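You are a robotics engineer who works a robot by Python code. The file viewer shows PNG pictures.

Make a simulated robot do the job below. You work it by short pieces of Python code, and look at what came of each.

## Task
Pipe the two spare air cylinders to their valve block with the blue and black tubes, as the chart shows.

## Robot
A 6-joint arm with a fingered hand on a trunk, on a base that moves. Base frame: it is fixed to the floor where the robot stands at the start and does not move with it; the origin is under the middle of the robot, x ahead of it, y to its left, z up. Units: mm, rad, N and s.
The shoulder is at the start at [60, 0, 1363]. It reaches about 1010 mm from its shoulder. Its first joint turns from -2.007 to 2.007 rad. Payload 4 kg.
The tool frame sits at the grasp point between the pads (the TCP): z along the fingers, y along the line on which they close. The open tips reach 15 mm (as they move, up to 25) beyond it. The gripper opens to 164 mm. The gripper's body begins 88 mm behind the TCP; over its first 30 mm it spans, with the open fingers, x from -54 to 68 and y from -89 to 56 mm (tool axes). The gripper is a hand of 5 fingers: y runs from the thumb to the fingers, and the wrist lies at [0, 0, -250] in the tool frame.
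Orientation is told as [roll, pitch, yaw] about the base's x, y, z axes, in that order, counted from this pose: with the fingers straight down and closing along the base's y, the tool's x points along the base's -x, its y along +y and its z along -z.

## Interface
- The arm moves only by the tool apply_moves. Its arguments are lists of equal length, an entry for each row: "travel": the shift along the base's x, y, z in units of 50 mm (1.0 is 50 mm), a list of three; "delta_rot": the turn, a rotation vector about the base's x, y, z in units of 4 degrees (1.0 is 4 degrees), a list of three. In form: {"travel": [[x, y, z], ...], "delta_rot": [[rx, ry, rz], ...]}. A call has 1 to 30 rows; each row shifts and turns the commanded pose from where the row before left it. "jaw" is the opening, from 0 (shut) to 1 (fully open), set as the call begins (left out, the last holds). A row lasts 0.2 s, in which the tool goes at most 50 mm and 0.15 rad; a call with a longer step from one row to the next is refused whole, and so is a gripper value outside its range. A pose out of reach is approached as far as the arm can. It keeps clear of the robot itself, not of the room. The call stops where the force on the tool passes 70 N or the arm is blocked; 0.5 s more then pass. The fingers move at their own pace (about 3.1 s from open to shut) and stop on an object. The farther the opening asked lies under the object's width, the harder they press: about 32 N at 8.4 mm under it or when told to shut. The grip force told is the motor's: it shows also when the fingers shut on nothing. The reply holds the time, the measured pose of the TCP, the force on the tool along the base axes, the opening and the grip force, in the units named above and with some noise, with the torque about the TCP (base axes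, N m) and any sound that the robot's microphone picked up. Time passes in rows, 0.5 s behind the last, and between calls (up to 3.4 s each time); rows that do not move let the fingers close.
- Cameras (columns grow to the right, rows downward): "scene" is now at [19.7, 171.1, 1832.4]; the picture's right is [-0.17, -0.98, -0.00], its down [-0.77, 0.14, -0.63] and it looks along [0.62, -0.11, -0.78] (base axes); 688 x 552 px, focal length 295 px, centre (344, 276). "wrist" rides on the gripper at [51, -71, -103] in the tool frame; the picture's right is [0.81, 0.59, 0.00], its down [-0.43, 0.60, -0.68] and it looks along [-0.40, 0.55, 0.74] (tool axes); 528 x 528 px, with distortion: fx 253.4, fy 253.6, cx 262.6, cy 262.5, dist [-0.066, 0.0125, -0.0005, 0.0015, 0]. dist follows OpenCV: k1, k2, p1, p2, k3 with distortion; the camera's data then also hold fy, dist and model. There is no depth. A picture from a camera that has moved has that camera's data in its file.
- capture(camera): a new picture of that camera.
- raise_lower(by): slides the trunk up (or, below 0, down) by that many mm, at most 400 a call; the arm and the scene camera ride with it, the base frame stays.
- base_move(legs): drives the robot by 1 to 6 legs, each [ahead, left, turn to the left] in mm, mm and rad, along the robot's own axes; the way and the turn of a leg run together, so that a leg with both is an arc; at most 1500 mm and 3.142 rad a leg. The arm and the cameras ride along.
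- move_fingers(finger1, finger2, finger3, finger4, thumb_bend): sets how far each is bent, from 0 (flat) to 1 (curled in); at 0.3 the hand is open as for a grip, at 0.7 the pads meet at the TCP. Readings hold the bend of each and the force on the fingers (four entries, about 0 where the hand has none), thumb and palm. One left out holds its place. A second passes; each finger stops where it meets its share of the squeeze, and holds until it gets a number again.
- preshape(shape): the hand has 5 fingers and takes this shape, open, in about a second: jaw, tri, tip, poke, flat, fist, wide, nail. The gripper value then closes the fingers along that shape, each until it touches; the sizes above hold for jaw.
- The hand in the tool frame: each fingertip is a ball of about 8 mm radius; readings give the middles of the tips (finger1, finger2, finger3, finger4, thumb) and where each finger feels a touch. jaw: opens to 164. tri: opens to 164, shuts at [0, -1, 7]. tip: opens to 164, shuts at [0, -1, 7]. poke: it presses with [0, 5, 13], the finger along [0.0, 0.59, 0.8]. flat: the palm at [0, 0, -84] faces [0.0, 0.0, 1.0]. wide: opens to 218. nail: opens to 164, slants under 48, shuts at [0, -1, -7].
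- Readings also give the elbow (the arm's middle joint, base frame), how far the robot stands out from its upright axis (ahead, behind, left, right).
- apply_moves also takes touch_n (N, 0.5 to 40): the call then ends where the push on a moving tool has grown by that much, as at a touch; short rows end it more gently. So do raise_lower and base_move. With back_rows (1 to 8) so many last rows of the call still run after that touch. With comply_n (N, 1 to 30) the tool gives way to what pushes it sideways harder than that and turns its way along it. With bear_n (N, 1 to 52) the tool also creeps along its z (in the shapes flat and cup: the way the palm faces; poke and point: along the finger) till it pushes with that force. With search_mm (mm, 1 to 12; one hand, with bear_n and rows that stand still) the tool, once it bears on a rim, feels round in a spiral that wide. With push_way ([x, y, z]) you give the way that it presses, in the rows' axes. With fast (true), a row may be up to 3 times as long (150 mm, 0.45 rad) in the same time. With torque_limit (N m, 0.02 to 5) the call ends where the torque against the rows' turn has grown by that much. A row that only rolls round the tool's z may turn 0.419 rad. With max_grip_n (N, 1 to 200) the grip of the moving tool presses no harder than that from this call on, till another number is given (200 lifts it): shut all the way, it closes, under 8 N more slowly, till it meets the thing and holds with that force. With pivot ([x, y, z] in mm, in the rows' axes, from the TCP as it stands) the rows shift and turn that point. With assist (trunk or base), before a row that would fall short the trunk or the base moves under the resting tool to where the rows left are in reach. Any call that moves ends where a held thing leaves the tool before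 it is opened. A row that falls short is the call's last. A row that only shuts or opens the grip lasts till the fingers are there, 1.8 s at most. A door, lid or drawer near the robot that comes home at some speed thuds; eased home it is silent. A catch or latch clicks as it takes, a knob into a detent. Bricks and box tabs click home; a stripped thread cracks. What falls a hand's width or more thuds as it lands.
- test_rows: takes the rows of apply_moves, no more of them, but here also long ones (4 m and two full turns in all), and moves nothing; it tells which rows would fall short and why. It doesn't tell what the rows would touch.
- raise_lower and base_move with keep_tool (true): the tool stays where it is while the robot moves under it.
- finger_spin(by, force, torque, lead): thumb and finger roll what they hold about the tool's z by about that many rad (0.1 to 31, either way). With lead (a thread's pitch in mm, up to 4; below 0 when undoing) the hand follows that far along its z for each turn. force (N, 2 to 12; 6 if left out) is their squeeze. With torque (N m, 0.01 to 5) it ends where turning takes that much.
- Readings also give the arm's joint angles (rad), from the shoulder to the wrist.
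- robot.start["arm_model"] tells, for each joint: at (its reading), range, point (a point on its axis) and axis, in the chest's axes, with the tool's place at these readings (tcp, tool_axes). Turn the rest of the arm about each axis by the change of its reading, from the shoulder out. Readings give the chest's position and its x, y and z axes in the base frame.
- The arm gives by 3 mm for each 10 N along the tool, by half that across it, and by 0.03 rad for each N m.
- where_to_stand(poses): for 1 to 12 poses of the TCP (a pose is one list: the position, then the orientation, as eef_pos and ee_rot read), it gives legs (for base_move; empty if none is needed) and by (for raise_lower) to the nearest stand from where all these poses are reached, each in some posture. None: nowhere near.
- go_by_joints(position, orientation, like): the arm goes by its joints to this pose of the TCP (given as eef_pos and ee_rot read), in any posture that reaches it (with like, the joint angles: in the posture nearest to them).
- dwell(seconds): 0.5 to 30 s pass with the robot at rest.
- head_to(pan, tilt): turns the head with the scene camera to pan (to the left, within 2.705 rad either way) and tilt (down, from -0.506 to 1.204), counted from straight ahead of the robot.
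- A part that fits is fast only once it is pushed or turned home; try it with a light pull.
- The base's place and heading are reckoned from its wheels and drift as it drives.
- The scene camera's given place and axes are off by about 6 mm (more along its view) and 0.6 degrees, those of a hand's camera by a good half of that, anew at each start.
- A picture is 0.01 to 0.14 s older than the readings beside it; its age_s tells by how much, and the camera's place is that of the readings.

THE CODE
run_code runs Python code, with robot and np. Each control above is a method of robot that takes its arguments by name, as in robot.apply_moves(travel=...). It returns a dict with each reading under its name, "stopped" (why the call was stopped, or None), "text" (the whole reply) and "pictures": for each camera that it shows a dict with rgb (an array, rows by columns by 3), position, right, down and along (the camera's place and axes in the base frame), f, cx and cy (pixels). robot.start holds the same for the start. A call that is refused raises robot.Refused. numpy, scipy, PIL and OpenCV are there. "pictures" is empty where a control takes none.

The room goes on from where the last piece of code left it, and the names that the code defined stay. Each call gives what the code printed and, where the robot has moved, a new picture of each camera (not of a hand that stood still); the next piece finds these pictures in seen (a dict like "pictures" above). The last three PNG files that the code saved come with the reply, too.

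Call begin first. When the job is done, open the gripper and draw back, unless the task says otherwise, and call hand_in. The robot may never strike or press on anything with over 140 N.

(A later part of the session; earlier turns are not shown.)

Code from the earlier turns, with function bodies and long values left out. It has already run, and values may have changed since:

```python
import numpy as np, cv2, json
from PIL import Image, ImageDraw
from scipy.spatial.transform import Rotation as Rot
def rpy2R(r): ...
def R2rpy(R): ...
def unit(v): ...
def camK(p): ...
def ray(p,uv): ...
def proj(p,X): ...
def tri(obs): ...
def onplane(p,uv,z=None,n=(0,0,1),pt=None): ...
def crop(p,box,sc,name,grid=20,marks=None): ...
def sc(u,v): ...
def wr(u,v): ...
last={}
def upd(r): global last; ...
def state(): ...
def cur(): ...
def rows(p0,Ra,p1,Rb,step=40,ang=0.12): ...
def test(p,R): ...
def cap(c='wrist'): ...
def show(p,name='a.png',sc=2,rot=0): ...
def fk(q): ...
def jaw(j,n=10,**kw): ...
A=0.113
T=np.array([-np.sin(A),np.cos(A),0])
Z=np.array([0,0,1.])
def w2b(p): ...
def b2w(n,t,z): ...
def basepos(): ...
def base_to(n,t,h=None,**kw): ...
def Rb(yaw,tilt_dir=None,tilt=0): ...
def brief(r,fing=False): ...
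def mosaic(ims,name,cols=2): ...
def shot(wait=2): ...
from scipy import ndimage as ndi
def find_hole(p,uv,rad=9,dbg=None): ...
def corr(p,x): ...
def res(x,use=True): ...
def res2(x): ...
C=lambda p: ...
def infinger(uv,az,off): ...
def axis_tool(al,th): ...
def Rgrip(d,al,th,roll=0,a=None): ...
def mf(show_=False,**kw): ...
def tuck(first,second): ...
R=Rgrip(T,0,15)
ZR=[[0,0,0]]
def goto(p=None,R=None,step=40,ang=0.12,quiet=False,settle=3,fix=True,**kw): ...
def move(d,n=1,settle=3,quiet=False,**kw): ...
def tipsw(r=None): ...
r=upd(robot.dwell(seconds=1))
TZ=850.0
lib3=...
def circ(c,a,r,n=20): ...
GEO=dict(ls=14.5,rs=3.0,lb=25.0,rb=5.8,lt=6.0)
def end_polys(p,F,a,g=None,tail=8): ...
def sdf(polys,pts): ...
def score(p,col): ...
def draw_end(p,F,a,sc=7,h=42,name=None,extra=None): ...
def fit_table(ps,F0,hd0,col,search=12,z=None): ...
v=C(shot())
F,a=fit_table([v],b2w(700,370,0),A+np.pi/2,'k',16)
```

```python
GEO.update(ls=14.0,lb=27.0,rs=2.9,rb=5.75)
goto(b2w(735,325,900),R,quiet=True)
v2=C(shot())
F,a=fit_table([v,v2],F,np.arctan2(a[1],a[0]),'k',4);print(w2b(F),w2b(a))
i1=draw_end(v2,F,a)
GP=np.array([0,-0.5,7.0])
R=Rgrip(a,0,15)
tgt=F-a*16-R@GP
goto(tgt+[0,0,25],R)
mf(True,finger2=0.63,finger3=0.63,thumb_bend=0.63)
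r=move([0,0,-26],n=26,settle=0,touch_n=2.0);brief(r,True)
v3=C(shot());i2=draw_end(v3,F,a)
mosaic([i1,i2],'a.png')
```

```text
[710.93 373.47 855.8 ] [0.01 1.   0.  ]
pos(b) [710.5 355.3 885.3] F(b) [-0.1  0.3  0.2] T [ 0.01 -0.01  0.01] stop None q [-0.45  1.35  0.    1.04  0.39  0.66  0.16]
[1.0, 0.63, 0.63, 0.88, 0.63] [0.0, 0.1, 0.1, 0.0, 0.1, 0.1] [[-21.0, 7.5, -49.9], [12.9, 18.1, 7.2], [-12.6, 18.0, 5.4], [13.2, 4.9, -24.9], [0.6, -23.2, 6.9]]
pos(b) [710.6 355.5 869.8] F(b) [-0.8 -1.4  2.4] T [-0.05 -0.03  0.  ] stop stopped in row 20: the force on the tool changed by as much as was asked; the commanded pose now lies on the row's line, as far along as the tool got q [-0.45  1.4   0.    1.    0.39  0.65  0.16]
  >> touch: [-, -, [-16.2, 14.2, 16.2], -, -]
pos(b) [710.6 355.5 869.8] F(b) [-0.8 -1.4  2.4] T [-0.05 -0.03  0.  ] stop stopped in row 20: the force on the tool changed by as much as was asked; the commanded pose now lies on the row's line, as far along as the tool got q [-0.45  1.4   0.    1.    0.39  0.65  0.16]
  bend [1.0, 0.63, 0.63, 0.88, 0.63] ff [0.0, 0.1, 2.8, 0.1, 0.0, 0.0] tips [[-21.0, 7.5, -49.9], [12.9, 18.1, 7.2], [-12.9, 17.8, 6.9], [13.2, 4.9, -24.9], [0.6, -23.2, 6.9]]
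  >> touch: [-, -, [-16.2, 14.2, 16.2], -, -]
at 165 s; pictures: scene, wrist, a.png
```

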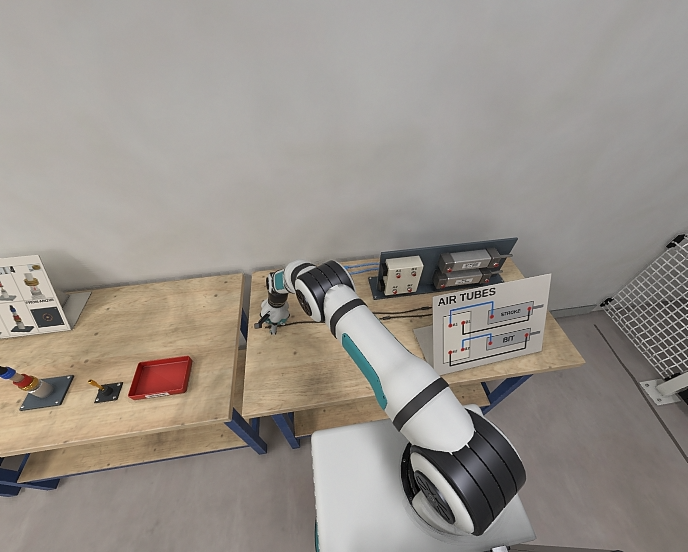

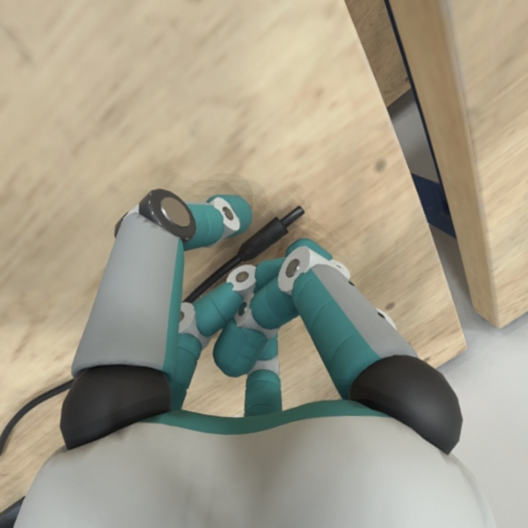

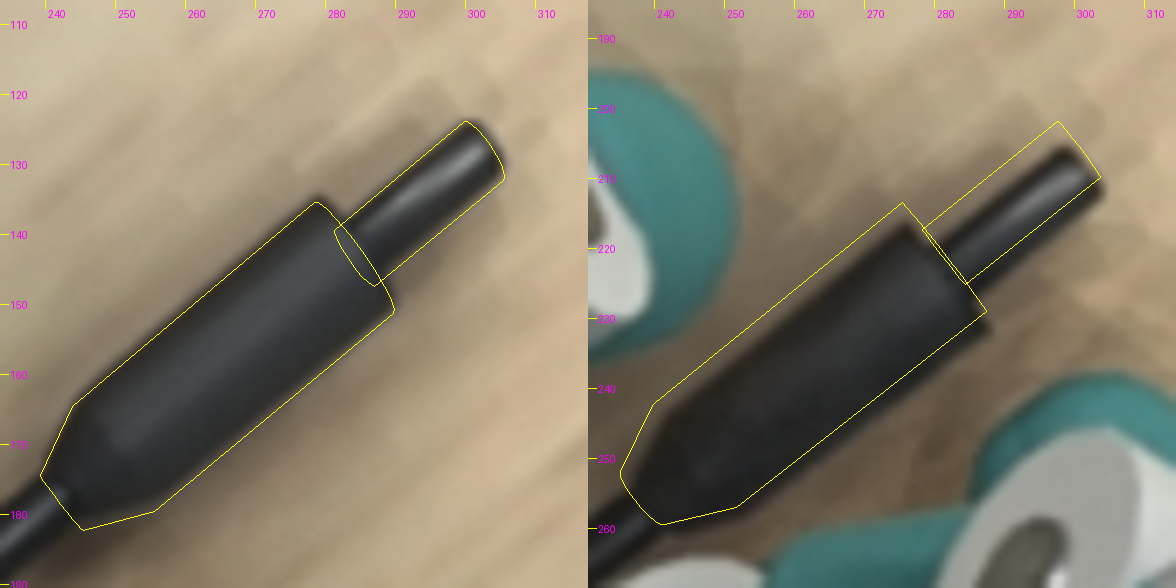

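```python
def fin(r=None):
    r=r or last
    t=[l for l in r['text'].split('\n') if l.startswith('touch')]
    print('bend',r['bend'],'ff',r['finger forces'],'tips',[r['fingertips'][i] for i in (1,2,4)],t,'F',w2b(r.get('mean force',r['contact_force'])).round(1))
def tri3(b): 
    r=mf(finger2=b,finger3=b,thumb_bend=b); fin(r); return r
def hcrop(v,sc=4): return crop(v,(190,160,350,320),sc,None,20)
ims=[]
tri3(0.66); move([0,0,-1.5],n=2,quiet=True); fin(); ims.append(hcrop(cap()))
tri3(0.69); ims.append(hcrop(cap()))
tri3(0.80); ims.append(hcrop(cap()))
move([0,0,20],n=4); fin(); ims.append(hcrop(cap()))
mosaic(ims,'a.png')
```

```text
bend [1.0, 0.66, 0.66, 0.88, 0.68] ff [0.1, 0.1, 0.0, 0.1, 0.0, 0.0] tips [[10.0, 12.8, 6.4], [-9.0, 12.5, 5.6], [0.2, -13.1, 4.6]] [] F [0.3 0.2 0.9]
bend [1.0, 0.66, 0.66, 0.88, 0.69] ff [0.0, 0.1, 1.8, 0.0, 0.0, 0.0] tips [[10.0, 12.8, 6.4], [-8.5, 13.0, 6.8], [-0.4, -9.2, -2.1]] ['touch: [-, -, [-11.0, 9.2, 15.9], -, -]'] F [-0.4 -0.5  1.6]
bend [1.0, 0.68, 0.69, 0.88, 0.69] ff [0.0, 0.1, 0.1, 0.0, 2.1, 0.1] tips [[6.7, 9.2, 7.2], [-6.0, 9.5, 6.1], [0.7, -1.8, -1.4]] ['touch: [-, -, -, -, [-4.1, -4.2, 5.3]]'] F [ 0.  -0.8  2.4]
bend [1.0, 0.68, 0.68, 0.88, 0.73] ff [0.0, 0.1, 0.1, 0.0, 0.0, 0.0] tips [[6.7, 9.2, 7.2], [-5.6, 9.2, 7.0], [-1.3, 1.3, -1.1]] [] F [-0.2 -0.5  2.3]
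pos(b) [708.7 354.4 886.7] F(b) [-0.1 -0.1 -0.1] T [-0.01 -0.04 -0.01] stop None q [-0.45  1.35  0.    1.05  0.39  0.66  0.16]
bend [1.0, 0.68, 0.68, 0.88, 0.76] ff [0.1, 0.1, 0.0, 0.0, 0.0, 0.0] tips [[6.7, 9.2, 7.2], [-5.6, 9.2, 7.0], [-1.3, 1.3, -1.1]] [] F [-0.1 -0.1 -0.1]
at 172 s; pictures: scene, wrist, a.png
```

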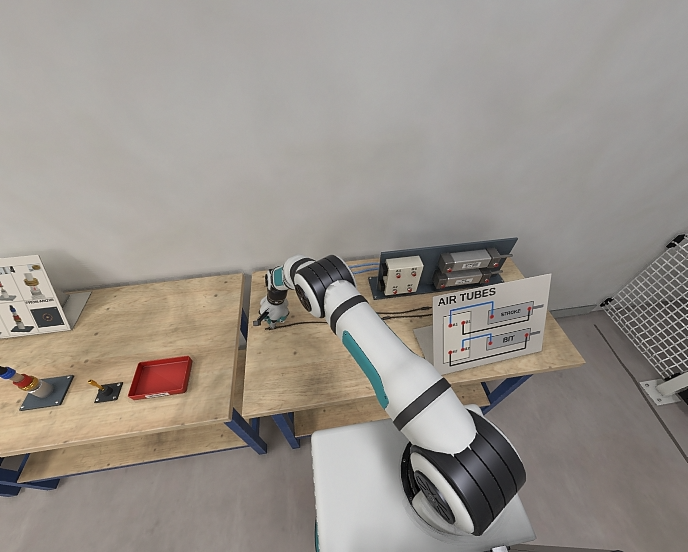

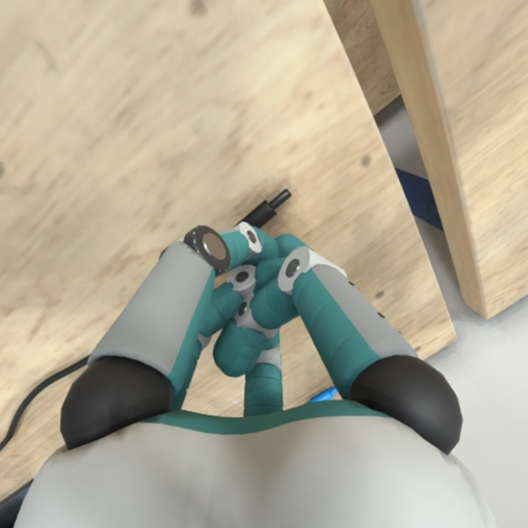

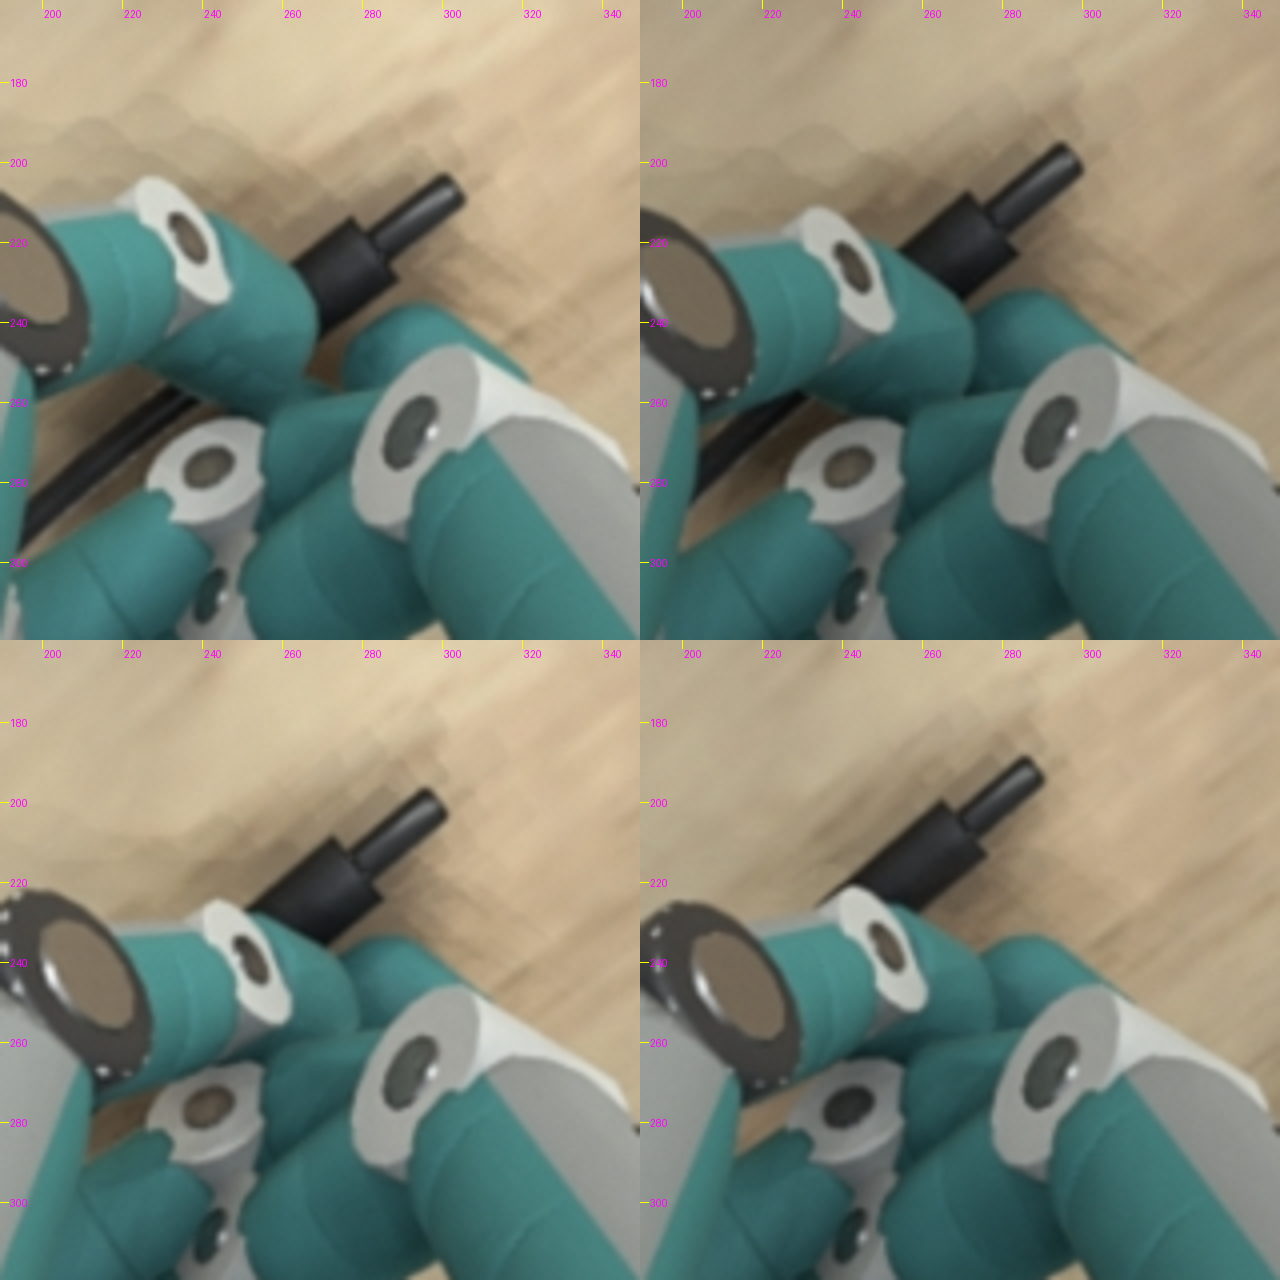

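```python
move([0,0,15],n=2,quiet=True)
tri3(0.6);tri3(0.6);tri3(0.63);tri3(0.66);upd(robot.dwell(seconds=1));fin();tri3(0.69);upd(robot.dwell(seconds=1));fin()
tri3(0.6);tri3(0.6)
```

```text
bend [1.0, 0.6, 0.6, 0.88, 0.59] ff [0.0, 0.0, 0.0, 0.0, 0.1, 0.0] tips [[16.6, 21.9, 6.6], [-16.4, 22.9, 7.7], [0.1, -24.3, 2.6]] [] F [ 0.2 -0.1  0.1]
bend [1.0, 0.6, 0.6, 0.88, 0.61] ff [0.0, 0.1, 0.0, 0.0, 0.1, 0.0] tips [[17.9, 22.6, 7.3], [-16.4, 22.9, 7.7], [-0.8, -28.1, 7.5]] [] F [-0.  -0.2 -0. ]
bend [1.0, 0.63, 0.63, 0.88, 0.64] ff [0.1, 0.0, 0.0, 0.0, 0.1, 0.0] tips [[12.8, 18.7, 6.4], [-12.3, 19.4, 7.0], [-0.3, -22.5, 6.8]] [] F [ 0.  -0.1  0.2]
bend [1.0, 0.66, 0.66, 0.88, 0.69] ff [0.1, 0.0, 0.1, 0.0, 0.0, 0.0] tips [[8.7, 13.2, 6.9], [-8.9, 13.6, 6.9], [0.1, -15.1, 6.4]] [] F [-0.1 -0.   0.1]
bend [1.0, 0.66, 0.66, 0.88, 0.68] ff [0.0, 0.1, 0.1, 0.0, 0.0, 0.1] tips [[8.7, 13.2, 6.9], [-8.9, 13.6, 6.9], [-1.2, -14.1, 5.2]] [] F [-0.1  0.2 -0. ]
bend [1.0, 0.68, 0.68, 0.88, 0.7] ff [0.0, 0.0, 0.0, 0.0, 0.0, 0.1] tips [[7.2, 7.1, 6.8], [-7.5, 9.1, 6.8], [0.0, -7.7, 4.6]] [] F [0.1 0.1 0.2]
bend [1.0, 0.68, 0.68, 0.88, 0.7] ff [0.0, 0.0, 0.1, 0.0, 0.0, 0.0] tips [[7.2, 7.1, 6.8], [-7.5, 9.1, 6.8], [0.0, -7.7, 4.6]] [] F [ 0.2 -0.1  0.3]
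bend [1.0, 0.6, 0.6, 0.88, 0.6] ff [0.0, 0.1, 0.1, 0.0, 0.0, 0.0] tips [[18.2, 23.0, 6.5], [-15.7, 22.9, 5.5], [-0.4, -27.6, 5.6]] [] F [0.1 0.1 0.2]
bend [1.0, 0.6, 0.6, 0.88, 0.6] ff [0.0, 0.0, 0.0, 0.0, 0.0, 0.0] tips [[18.2, 23.0, 6.5], [-17.2, 22.6, 6.3], [-0.6, -28.5, 5.5]] [] F [ 0.1  0.1 -0.1]
at 183 s; pictures: scene, wrist
```

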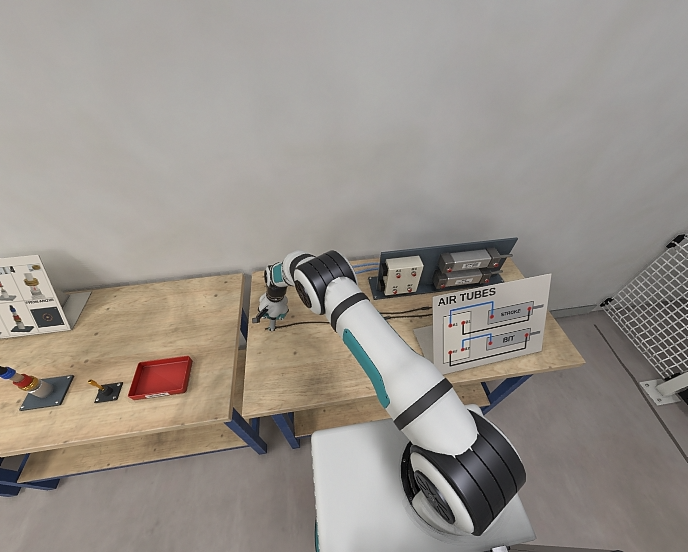

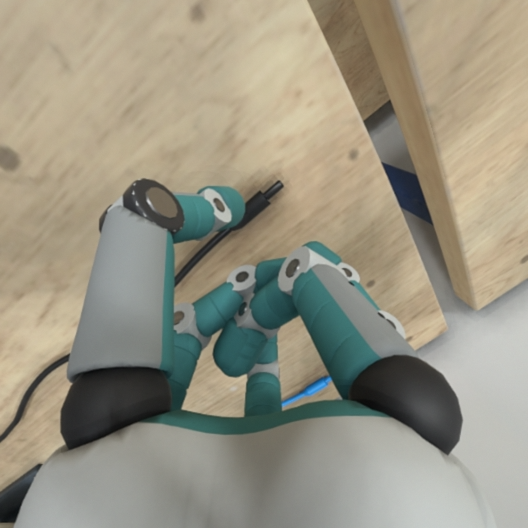

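```python
def locate(F,a,col,R,views=((22,-25,45),),search=8):
    """views: (offset away from the camera side, along axis, height)"""
    ps=[]
    for o in views:
        yv=R[:,1].copy();yv[2]=0;yv=unit(yv);xv=R[:,0].copy();xv[2]=0;xv=unit(xv)
        goto(F-a*16+yv*o[0]+xv*o[1]+Z*o[2],R,quiet=True);ps.append(C(shot(1)))
    F,a=fit_table(ps,F,np.arctan2(a[1],a[0]),col,search)
    print('F',w2b(F),'a',w2b(a))
    return F,a,[draw_end(p,F,a) for p in ps]
R=Rgrip(a,0,0)
F,a,ims=locate(F,a,'k',R)
R=Rgrip(a,0,0)
goto(F-a*15-R@GP+Z*22,R,quiet=True)
mf(finger2=0.62,finger3=0.62,thumb_bend=0.62)
r=move([0,0,-24],n=24,settle=0,touch_n=2.0,quiet=True);print(w2b(r['eef_pos']));fin()
ims=[hcrop(cap())]
for b in (0.64,0.66,0.75):
    tri3(b); ims.append(hcrop(cap()))
mosaic(ims,'a.png')
```

```text
F [704.82 373.11 855.8 ] a [-0.01  1.    0.  ]
[706.11 359.27 865.8 ]
bend [1.0, 0.62, 0.62, 0.88, 0.62] ff [0.1, 0.6, 1.5, 0.0, 0.0, 0.1] tips [[13.8, 19.9, 7.5], [-13.6, 20.6, 7.4], [-0.6, -23.9, 6.0]] ['touch: [-, [13.0, 19.4, 15.7], [-13.7, 18.9, 16.3], -, -]'] F [-0.4 -1.2  2.1]
bend [1.0, 0.64, 0.64, 0.88, 0.64] ff [0.1, 0.1, 0.1, 0.1, 0.0, 0.0] tips [[11.1, 17.0, 7.0], [-12.2, 15.6, 5.8], [0.5, -18.0, 3.5]] [] F [-0.3  0.1  1. ]
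bend [1.0, 0.66, 0.66, 0.88, 0.69] ff [0.1, 0.1, 0.1, 0.1, 0.0, 0.0] tips [[8.8, 13.8, 4.8], [-10.5, 13.1, 5.3], [0.2, -13.6, 5.4]] [] F [-0.  -0.3  0.4]
bend [1.0, 0.66, 0.66, 0.88, 0.74] ff [0.0, 9.7, 9.4, 0.0, 20.4, 0.1] tips [[7.7, 13.0, 8.4], [-6.9, 13.0, 8.4], [0.5, -6.6, 5.3]] ['touch: [-, [5.5, 9.4, 9.0], [-6.2, 9.4, 9.6], -, [0.1, -2.2, 8.6]]'] F [-1.3 -0.5  2.7]
at 198 s; pictures: scene, wrist, a.png
```

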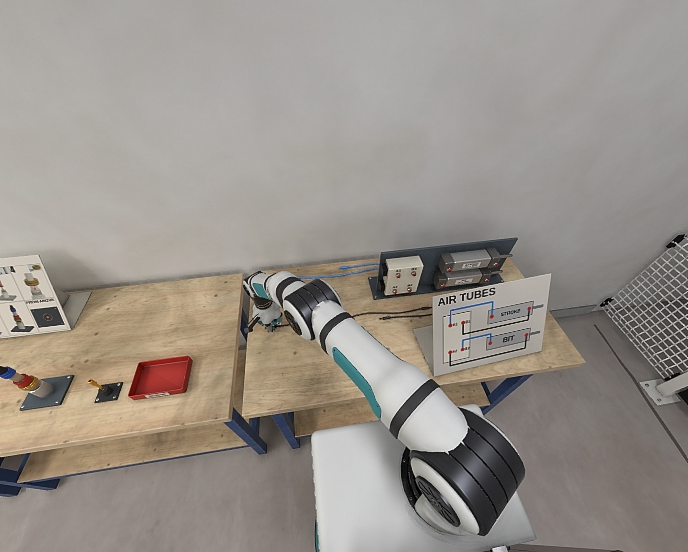

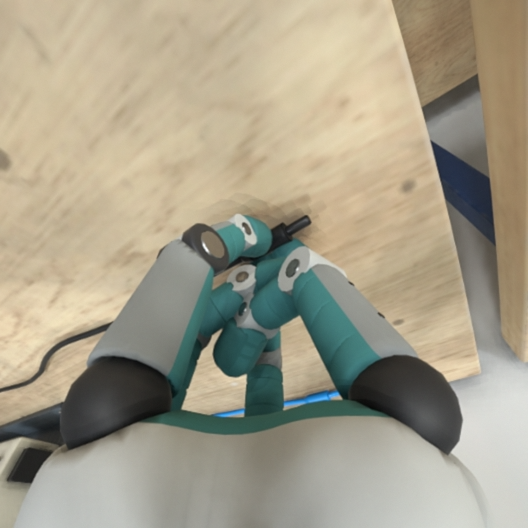

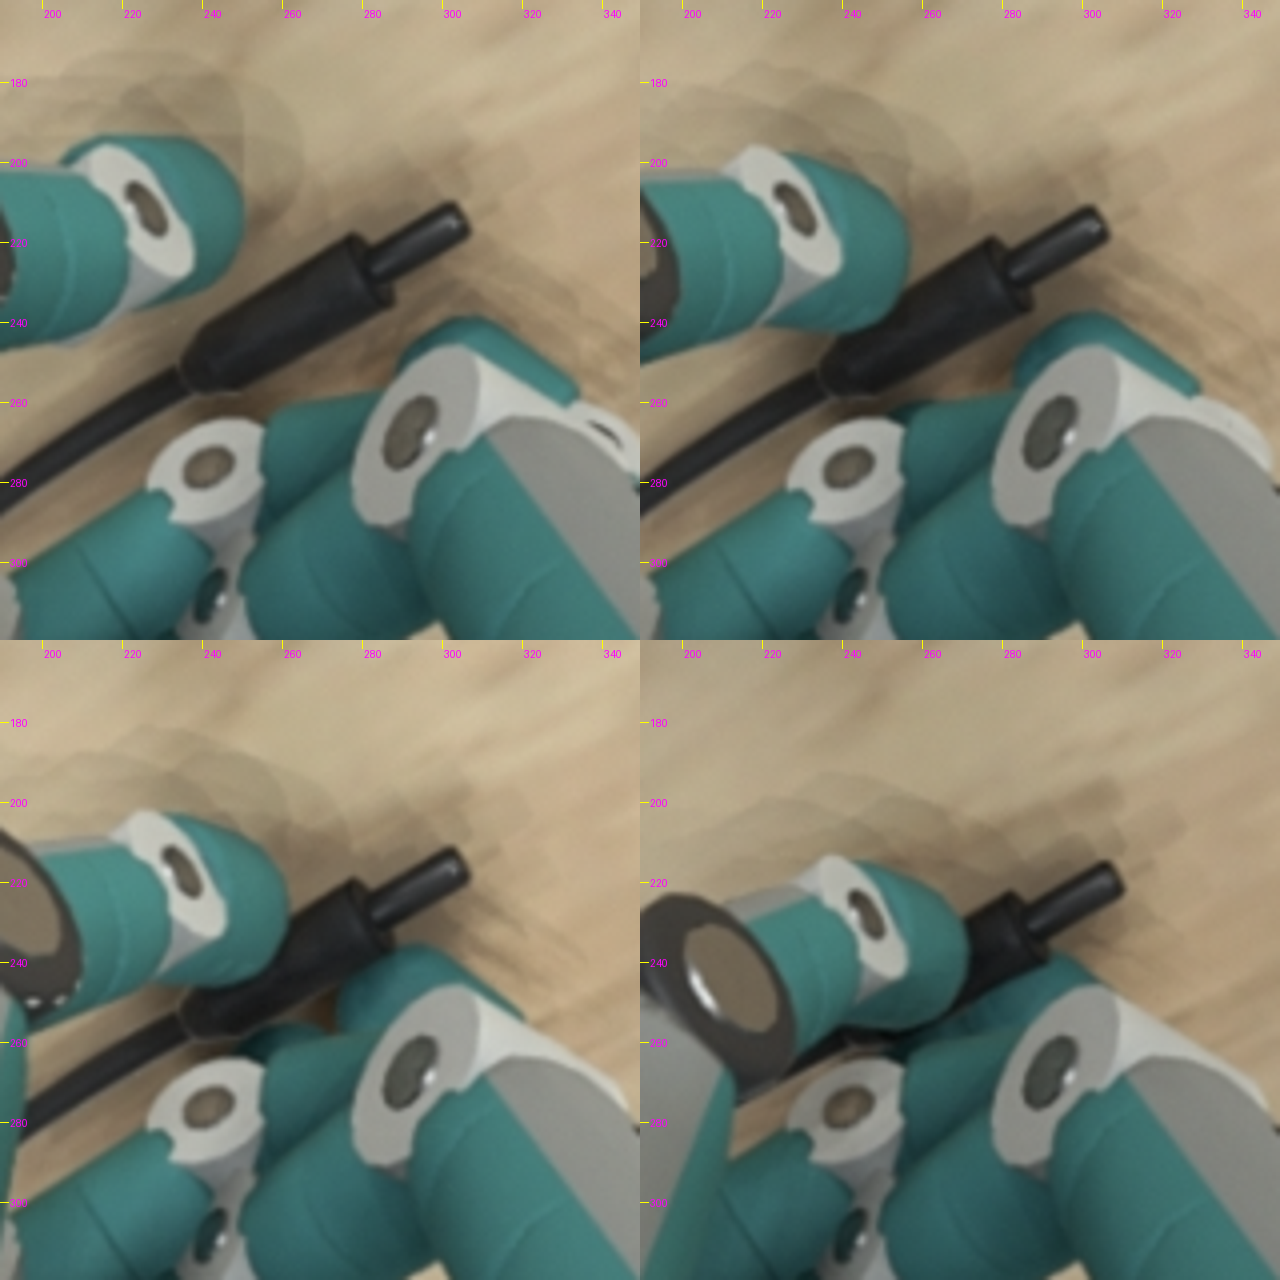

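```python
move([0,0,24],n=3); fin(); i1=hcrop(cap())
p,R=cur()
goto(b2w(640,340,1080),R,step=20); fin(); v=shot(); i2=hcrop(v)
mosaic([i1,i2],'a.png')
crop(cap('scene'),(200,200,500,420),4,'b.png')
```

```text
pos(b) [704.9 358.9 886.4] F(b) [-0.2  0.1  0.4] T [-0.03  0.02  0.01] stop stopped in row 4: the held thing left the tool; the commanded pose is now the measured one q [-0.55  1.44  0.    0.84  0.    0.86  0.53]
  >> stopped in row 4: the held thing left the tool; the commanded pose is now the measured one
bend [1.0, 0.69, 0.69, 0.88, 0.77] ff [0.0, 0.0, 0.0, 0.1, 0.0, 0.0] tips [[7.3, 8.8, 5.6], [-5.8, 8.7, 6.0], [-0.4, 1.2, 1.1]] [] F [-0.2  0.1  0.4]
pos(b) [ 641.   340.5 1082.1] F(b) [ 0.3 -0.3 -0. ] T [-0.02 -0.02 -0.02] stop None q [-0.57  0.84  0.    1.44  0.    0.86  0.56]
bend [1.0, 0.69, 0.69, 0.88, 0.77] ff [0.1, 0.0, 0.0, 0.1, 0.0, 0.0] tips [[7.3, 8.8, 5.6], [-5.8, 8.7, 6.0], [-0.4, 1.2, 1.1]] [] F [ 0.3 -0.3 -0. ]
at 203 s; pictures: scene, wrist, a.png, b.png
```

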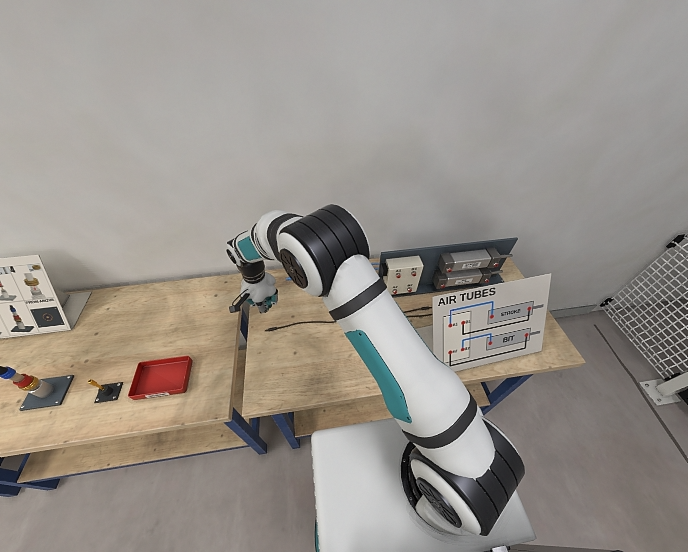

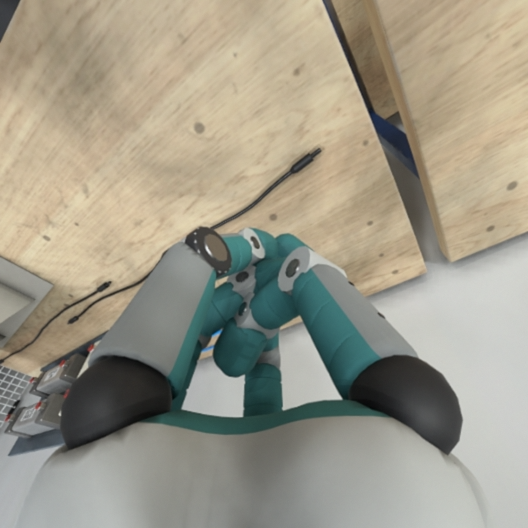

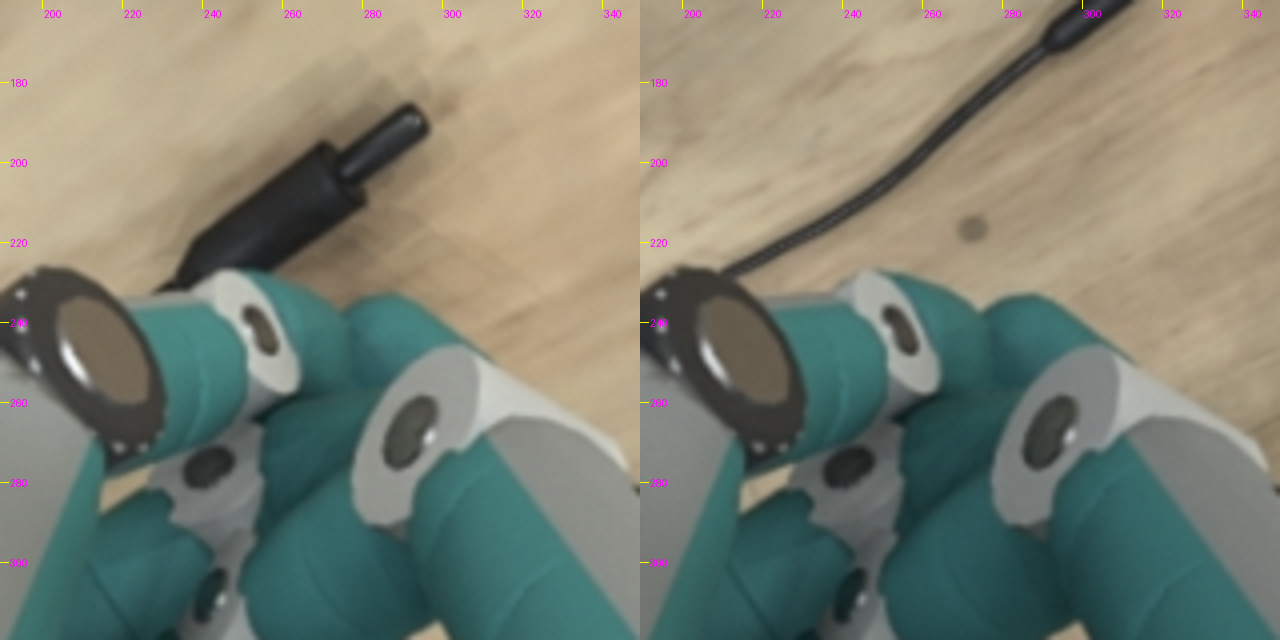

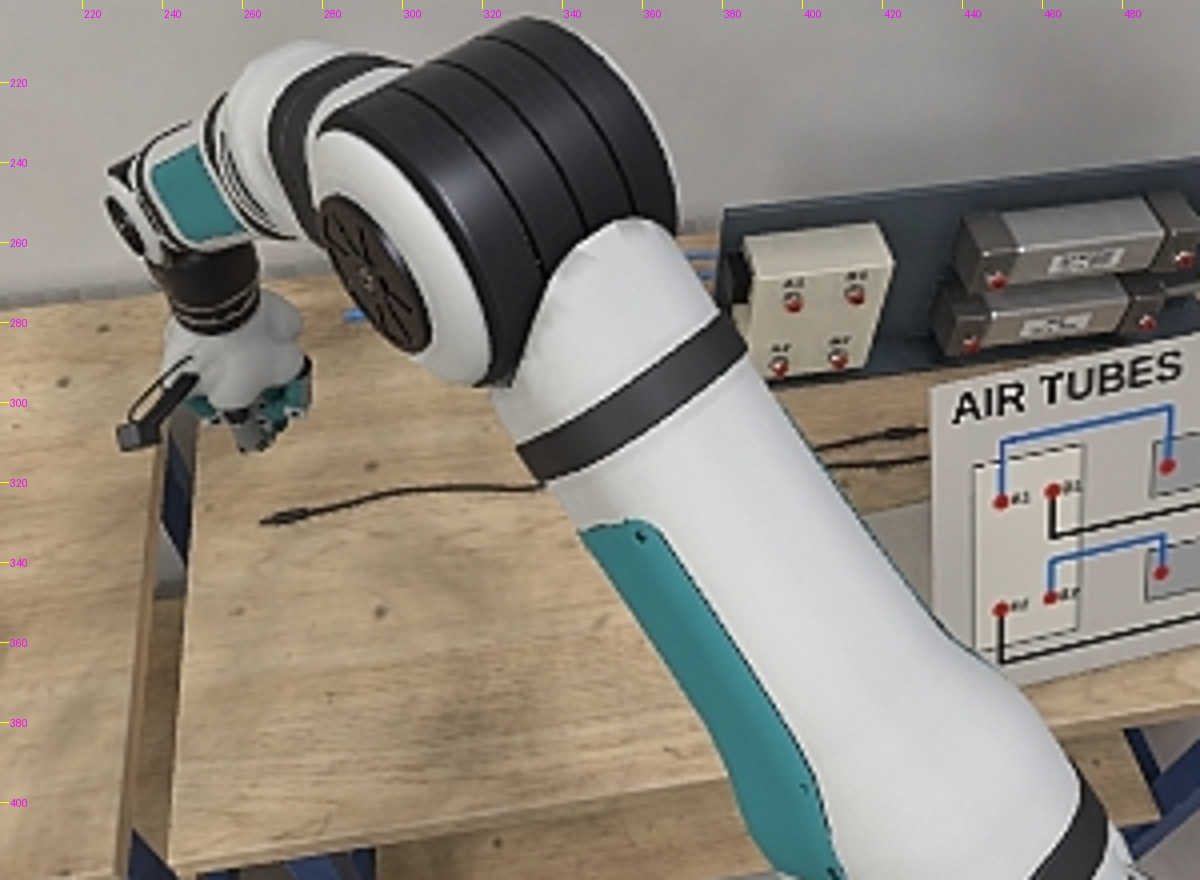

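```python
def untuck():
    b=last['bend']
    mf(finger2=0.5,finger3=0.5,thumb_bend=0.5)
    o=['finger1','finger4'] if b[0]<b[3] else ['finger4','finger1']
    mf(**{o[0]:0.3});mf(**{o[0]:0.3,o[1]:0.3});mf(**{o[1]:0.3})
v=C(v)
F=onplane(v,(311,155.5),TZ+5.8);Fr=onplane(v,(292,171),TZ+5.8);a=unit(F-Fr);print(w2b(F),w2b(a))
untuck(); upd(robot.preshape(shape='tri')); jaw(32/164,14)
R=Rgrip(a,0,0)
F,a,ims=locate(F,a,'k',R)
R=Rgrip(a,0,0)
goto(F-a*15-R@GP+Z*22,R,quiet=True)
r=move([0,0,-24],n=24,settle=0,touch_n=3.0,quiet=True);print(w2b(r['eef_pos']));fin()
ims=[hcrop(cap())]
r=jaw(0,8,max_grip_n=12);fin();print(r['opening'],r['finger_force']);ims.append(hcrop(cap()))
move([0,0,12],n=4); fin(); ims.append(hcrop(cap()))
upd(robot.dwell(seconds=2));fin(); ims.append(hcrop(cap()))
mosaic(ims,'a.png')
```

```text
[696.77 374.56 855.8 ] [-0.11  0.99  0.  ]
F [698.49 375.41 855.8 ] a [-0.09  1.    0.  ]
[700.46 360.92 864.9 ]
bend [0.0, 0.63, 0.62, 0.0, 0.62] ff [0.0, 0.8, 0.4, 0.0, 0.4, 0.0] tips [[14.5, 19.4, 6.2], [-13.8, 19.0, 5.0], [0.2, -24.4, 5.8]] ['touch: [-, [15.6, 15.1, 14.9], -, -, [3.9, -24.9, 15.1]]'] F [-0.3 -0.1  1.7]
bend [0.23, 0.69, 0.68, 0.18, 0.67] ff [0.1, 7.1, 7.2, 0.0, 11.6, 0.0] tips [[7.3, 9.1, 6.2], [-6.6, 10.0, 5.8], [0.1, -12.3, 6.5]] ['touch: [-, [4.6, 4.7, 7.2], [-4.7, 5.6, 8.0], -, [0.0, -6.9, 8.4]]'] F [ 0.2 -0.2  2.5]
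9.2 11.6
pos(b) [699.3 360.7 876.6] F(b) [-0.5 -0.1 -0.3] T [-0.02  0.01 -0.02] stop None q [-0.56  1.44  0.    0.85 -0.    0.84  0.48]
  >> touch: [-, [4.8, 5.5, 8.0], [-6.3, 5.4, 8.2], -, [-0.2, -7.3, 7.7]]
bend [0.27, 0.69, 0.68, 0.25, 0.67] ff [0.0, 6.5, 6.3, 0.0, 10.3, 0.0] tips [[7.3, 9.1, 6.2], [-6.6, 10.0, 5.8], [0.1, -12.3, 6.5]] ['touch: [-, [4.8, 5.5, 8.0], [-6.3, 5.4, 8.2], -, [-0.2, -7.3, 7.7]]'] F [-0.5 -0.1 -0.3]
bend [0.27, 0.69, 0.69, 0.25, 0.68] ff [0.0, 6.8, 6.4, 0.0, 11.1, 0.0] tips [[7.3, 9.1, 6.2], [-6.6, 9.5, 5.4], [0.1, -12.3, 6.5]] ['touch: [-, [6.1, 4.1, 8.3], [-6.1, 4.0, 7.6], -, [-0.4, -7.9, 7.9]]'] F [ 0.  -0.1 -0.3]
at 231 s; pictures: scene, wrist, a.png
```

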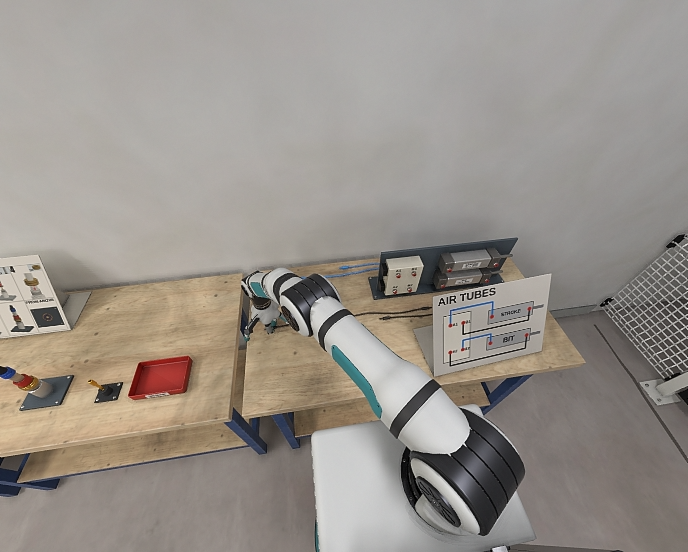

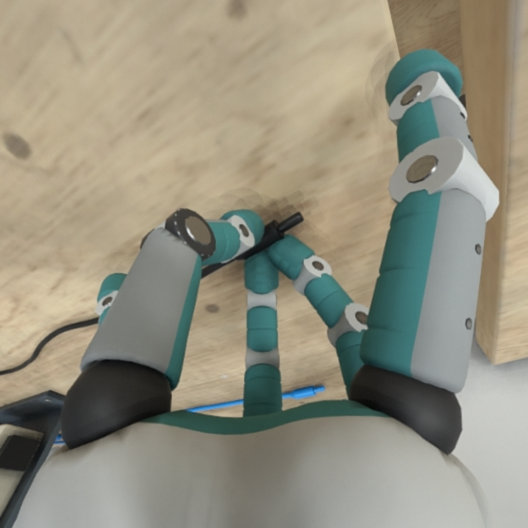

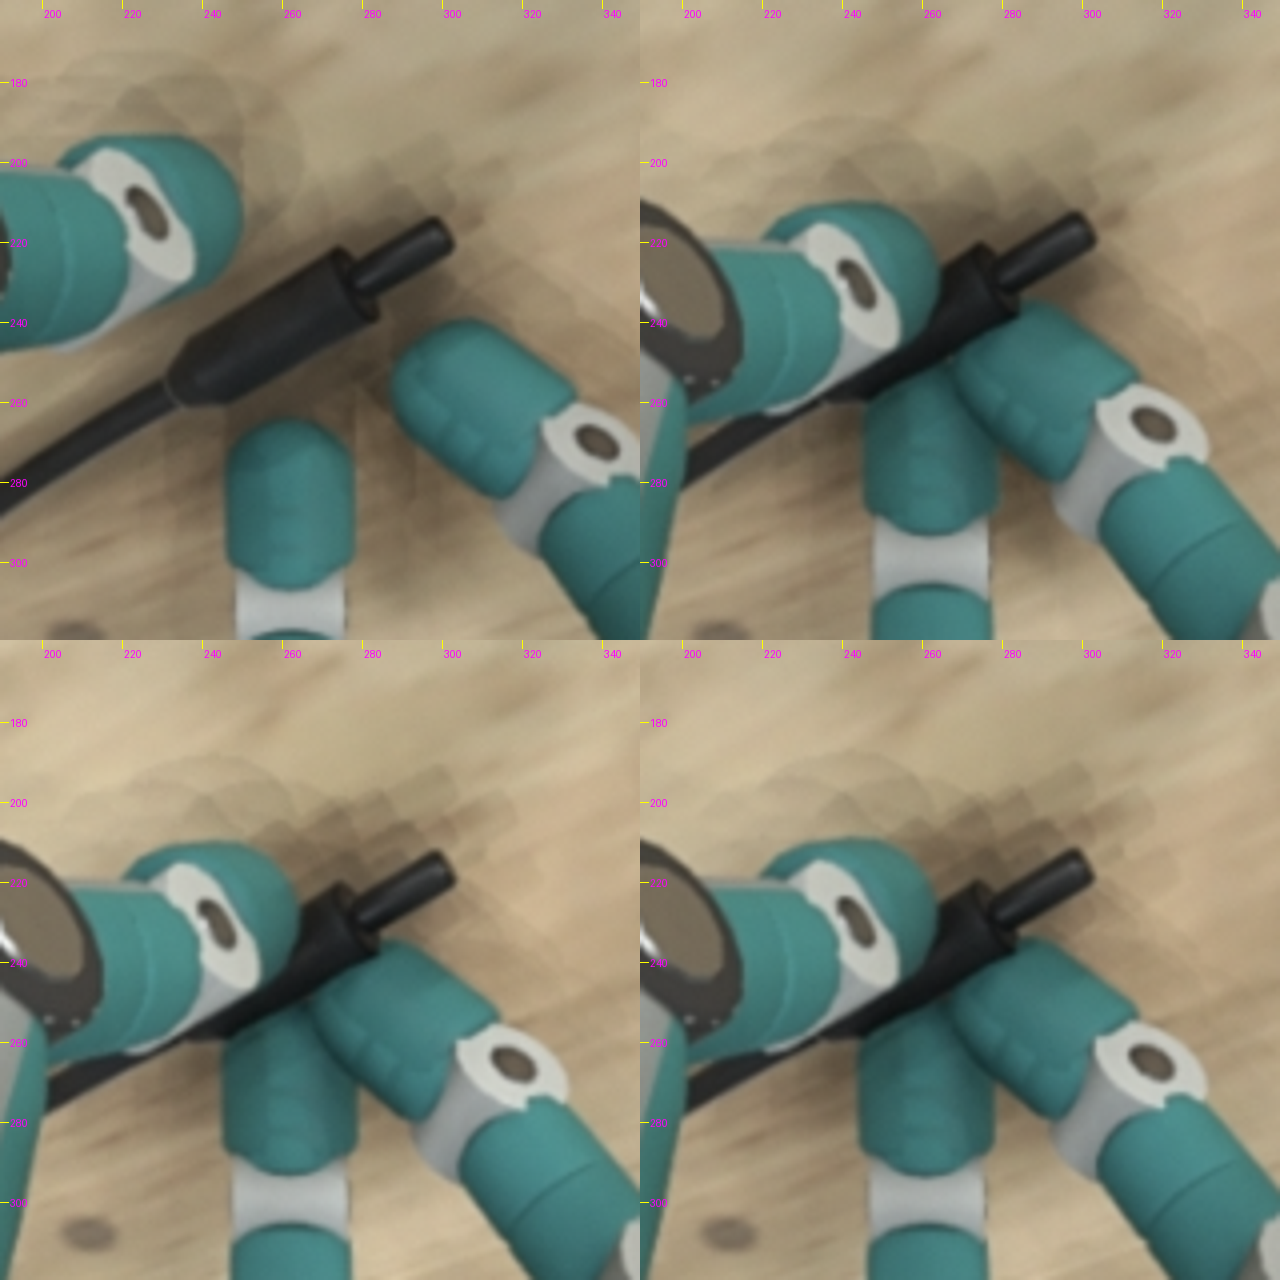

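```python
ims=[]
for g in (20,32):
    r=jaw(0,10,max_grip_n=g);fin();print(r['opening'],r['finger_force'],r['stopped']);ims.append(hcrop(cap()))
mosaic(ims,'a.png')
```

```text
bend [0.0, 0.69, 0.69, 0.0, 0.7] ff [0.0, 0.0, 0.0, 0.0, 0.6, 0.1] tips [[6.7, 6.7, 7.5], [-7.6, 6.6, 8.9], [-0.2, -8.0, 7.0]] ['touch: [-, -, -, -, [4.5, -7.6, 15.1]]'] F [-0.  -0.1  0.1]
0.0 4.8 stopped in row 5: the held thing left the tool; the commanded pose is now the measured one
bend [0.27, 0.69, 0.69, 0.27, 0.7] ff [0.1, 0.1, 0.0, 0.0, 0.1, 0.0] tips [[6.0, 5.2, 8.6], [-6.4, 5.3, 8.3], [0.4, -0.8, 3.7]] [] F [-0.  -0.2  0.3]
0.0 32.1 None
at 235 s; pictures: scene, wrist, a.png
```

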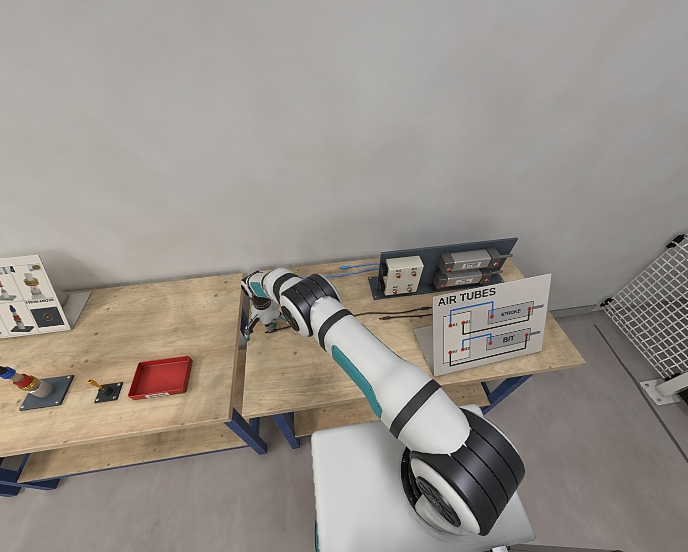

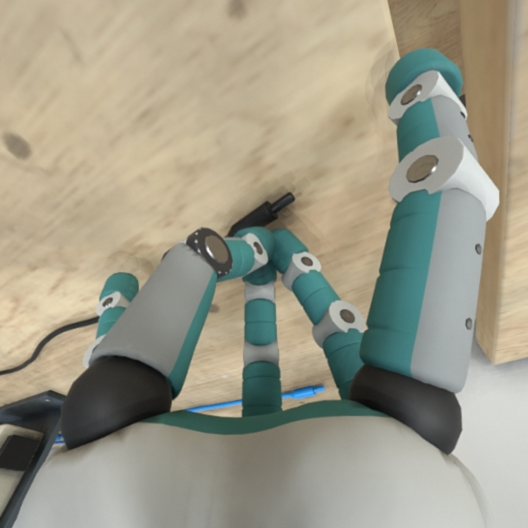

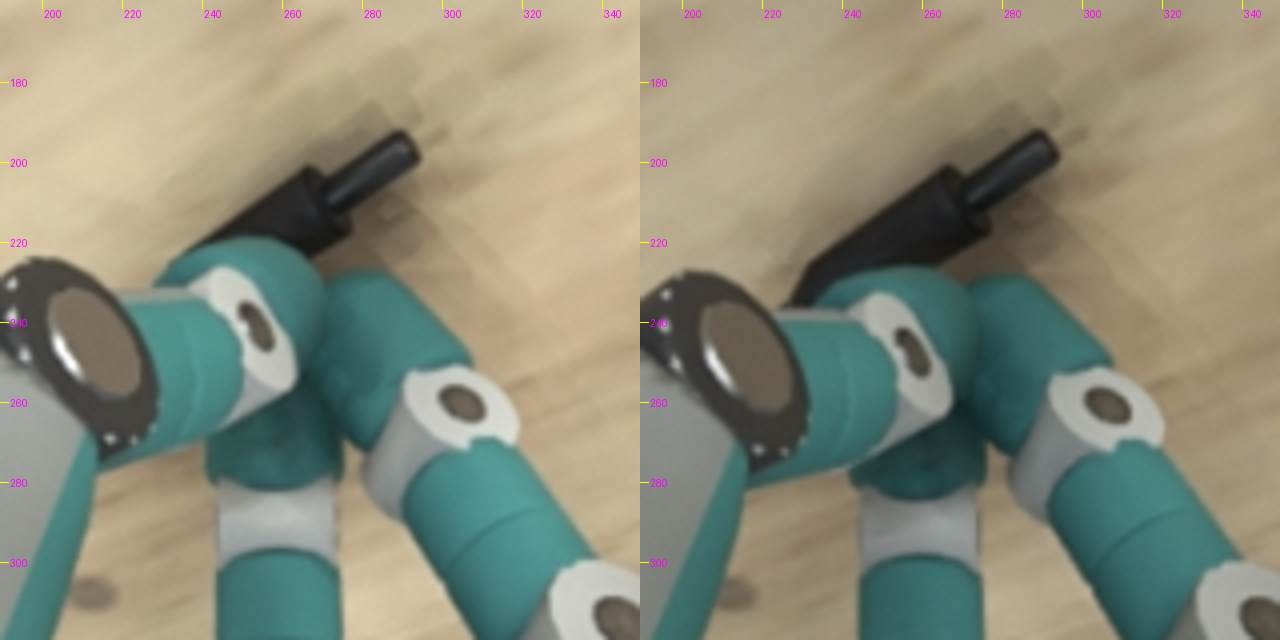

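```python
move([0,0,25],n=2,quiet=True)
upd(robot.preshape(shape='nail')); jaw(26/164,14);fin()
F,a,ims=locate(F,a,'k',R)
R=Rgrip(a,0,0)
goto(F-a*15-R@GP+Z*12,R,quiet=True)
r=move([0,0,-26],n=26,settle=0,touch_n=3.0,quiet=True);print(w2b(r['eef_pos']));fin()
ims=[hcrop(cap())]
r=jaw(0,10,max_grip_n=5,bear_n=3);fin();print(w2b(r['eef_pos']),r['opening'],r['finger_force']);ims.append(hcrop(cap()))
move([0,0,10],n=2); fin(); ims.append(hcrop(cap()))
for g in (12,20,32):
    r=jaw(0,10,max_grip_n=g);fin();print(r['opening'],r['finger_force'],r['stopped']);ims.append(hcrop(cap()))
    if r['stopped']: break
mosaic([i.resize((500,500)) for i in ims],'a.png',3)
```

```text
bend [0.08, 0.7, 0.7, 0.0, 0.58] ff [0.0, 0.1, 0.0, 0.0, 0.0, 0.0] tips [[12.3, 16.7, -6.5], [-11.7, 17.1, -7.7], [0.0, -21.0, -8.6]] [] F [ 0.   0.1 -0. ]
F [690.28 373.91 855.8 ] a [-0.12  0.99  0.  ]
[692.56 360.41 850.3 ]
bend [0.08, 0.7, 0.7, 0.0, 0.58] ff [0.0, 0.6, 0.8, 0.0, 0.2, 0.0] tips [[11.8, 17.0, -8.8], [-11.7, 16.0, -8.1], [0.0, -21.0, -8.6]] ['touch: [-, [12.4, 17.6, 0.5], [-13.0, 17.0, 0.4], -, -]'] F [0.5 0.  1.8]
bend [0.15, 0.73, 0.73, 0.12, 0.61] ff [2.9, 2.0, 2.5, 2.2, 4.0, 0.0] tips [[7.7, 10.7, -7.4], [-6.9, 10.3, -7.5], [0.3, -13.7, -7.9]] ['touch: [[100.4, -33.1, 2.9], [7.0, 5.0, -7.1], [-7.1, 5.4, -7.2], [-104.6, -33.4, 2.2], [0.1, -6.5, -7.0]]'] F [-0.3  1.   3.6]
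[692.47 361.42 851.6 ] 11.4 4.9
pos(b) [693.9 359.7 860. ] F(b) [-0.2  0.2 -0.1] T [-0.01  0.01  0.03] stop None q [-0.56  1.47  0.    0.86  0.    0.82  0.44]
  >> touch: [-, [7.3, 4.9, -7.8], [-7.0, 4.6, -6.6], -, [-0.3, -7.0, -7.7]]
bend [0.24, 0.73, 0.73, 0.15, 0.61] ff [0.0, 2.2, 2.4, 0.0, 4.2, 0.0] tips [[7.7, 10.7, -7.4], [-7.4, 10.9, -7.8], [0.3, -13.7, -7.9]] ['touch: [-, [7.3, 4.9, -7.8], [-7.0, 4.6, -6.6], -, [-0.3, -7.0, -7.7]]'] F [-0.2  0.2 -0.1]
bend [0.25, 0.74, 0.74, 0.25, 0.61] ff [1.1, 5.5, 5.7, 0.9, 9.2, 0.0] tips [[6.9, 10.2, -8.7], [-7.0, 9.6, -7.4], [0.4, -12.5, -9.4]] ['touch: [[90.7, -29.8, 11.1], [6.8, 5.3, -6.8], [-6.6, 4.4, -6.8], [-90.5, -29.2, 11.5], [0.3, -6.3, -8.4]]'] F [-0.   0.   0.6]
11.8 12.4 None
bend [0.26, 0.74, 0.74, 0.25, 0.62] ff [0.9, 9.8, 11.0, 1.0, 15.6, 0.1] tips [[6.9, 10.2, -8.7], [-8.0, 9.0, -7.2], [-0.7, -11.7, -9.0]] ['touch: [[90.4, -30.4, 10.3], [5.9, 4.8, -7.2], [-6.3, 4.8, -6.7], [-91.4, -28.8, 10.1], [-0.1, -7.1, -8.0]]'] F [-0.   0.1  1.6]
10.8 19.6 None
bend [0.26, 0.74, 0.74, 0.25, 0.62] ff [0.9, 19.4, 22.5, 0.8, 27.5, 0.0] tips [[6.9, 10.2, -8.7], [-6.7, 8.4, -8.4], [0.0, -11.0, -9.0]] ['touch: [[91.0, -29.5, 11.0], [4.3, 6.0, -6.3], [-5.5, 5.8, -6.2], [-91.1, -29.6, 11.0], [1.0, -7.0, -8.3]]'] F [ 0.1 -0.1  1.7]
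10.0 32.1 None
at 262 s; pictures: scene, wrist, a.png
```

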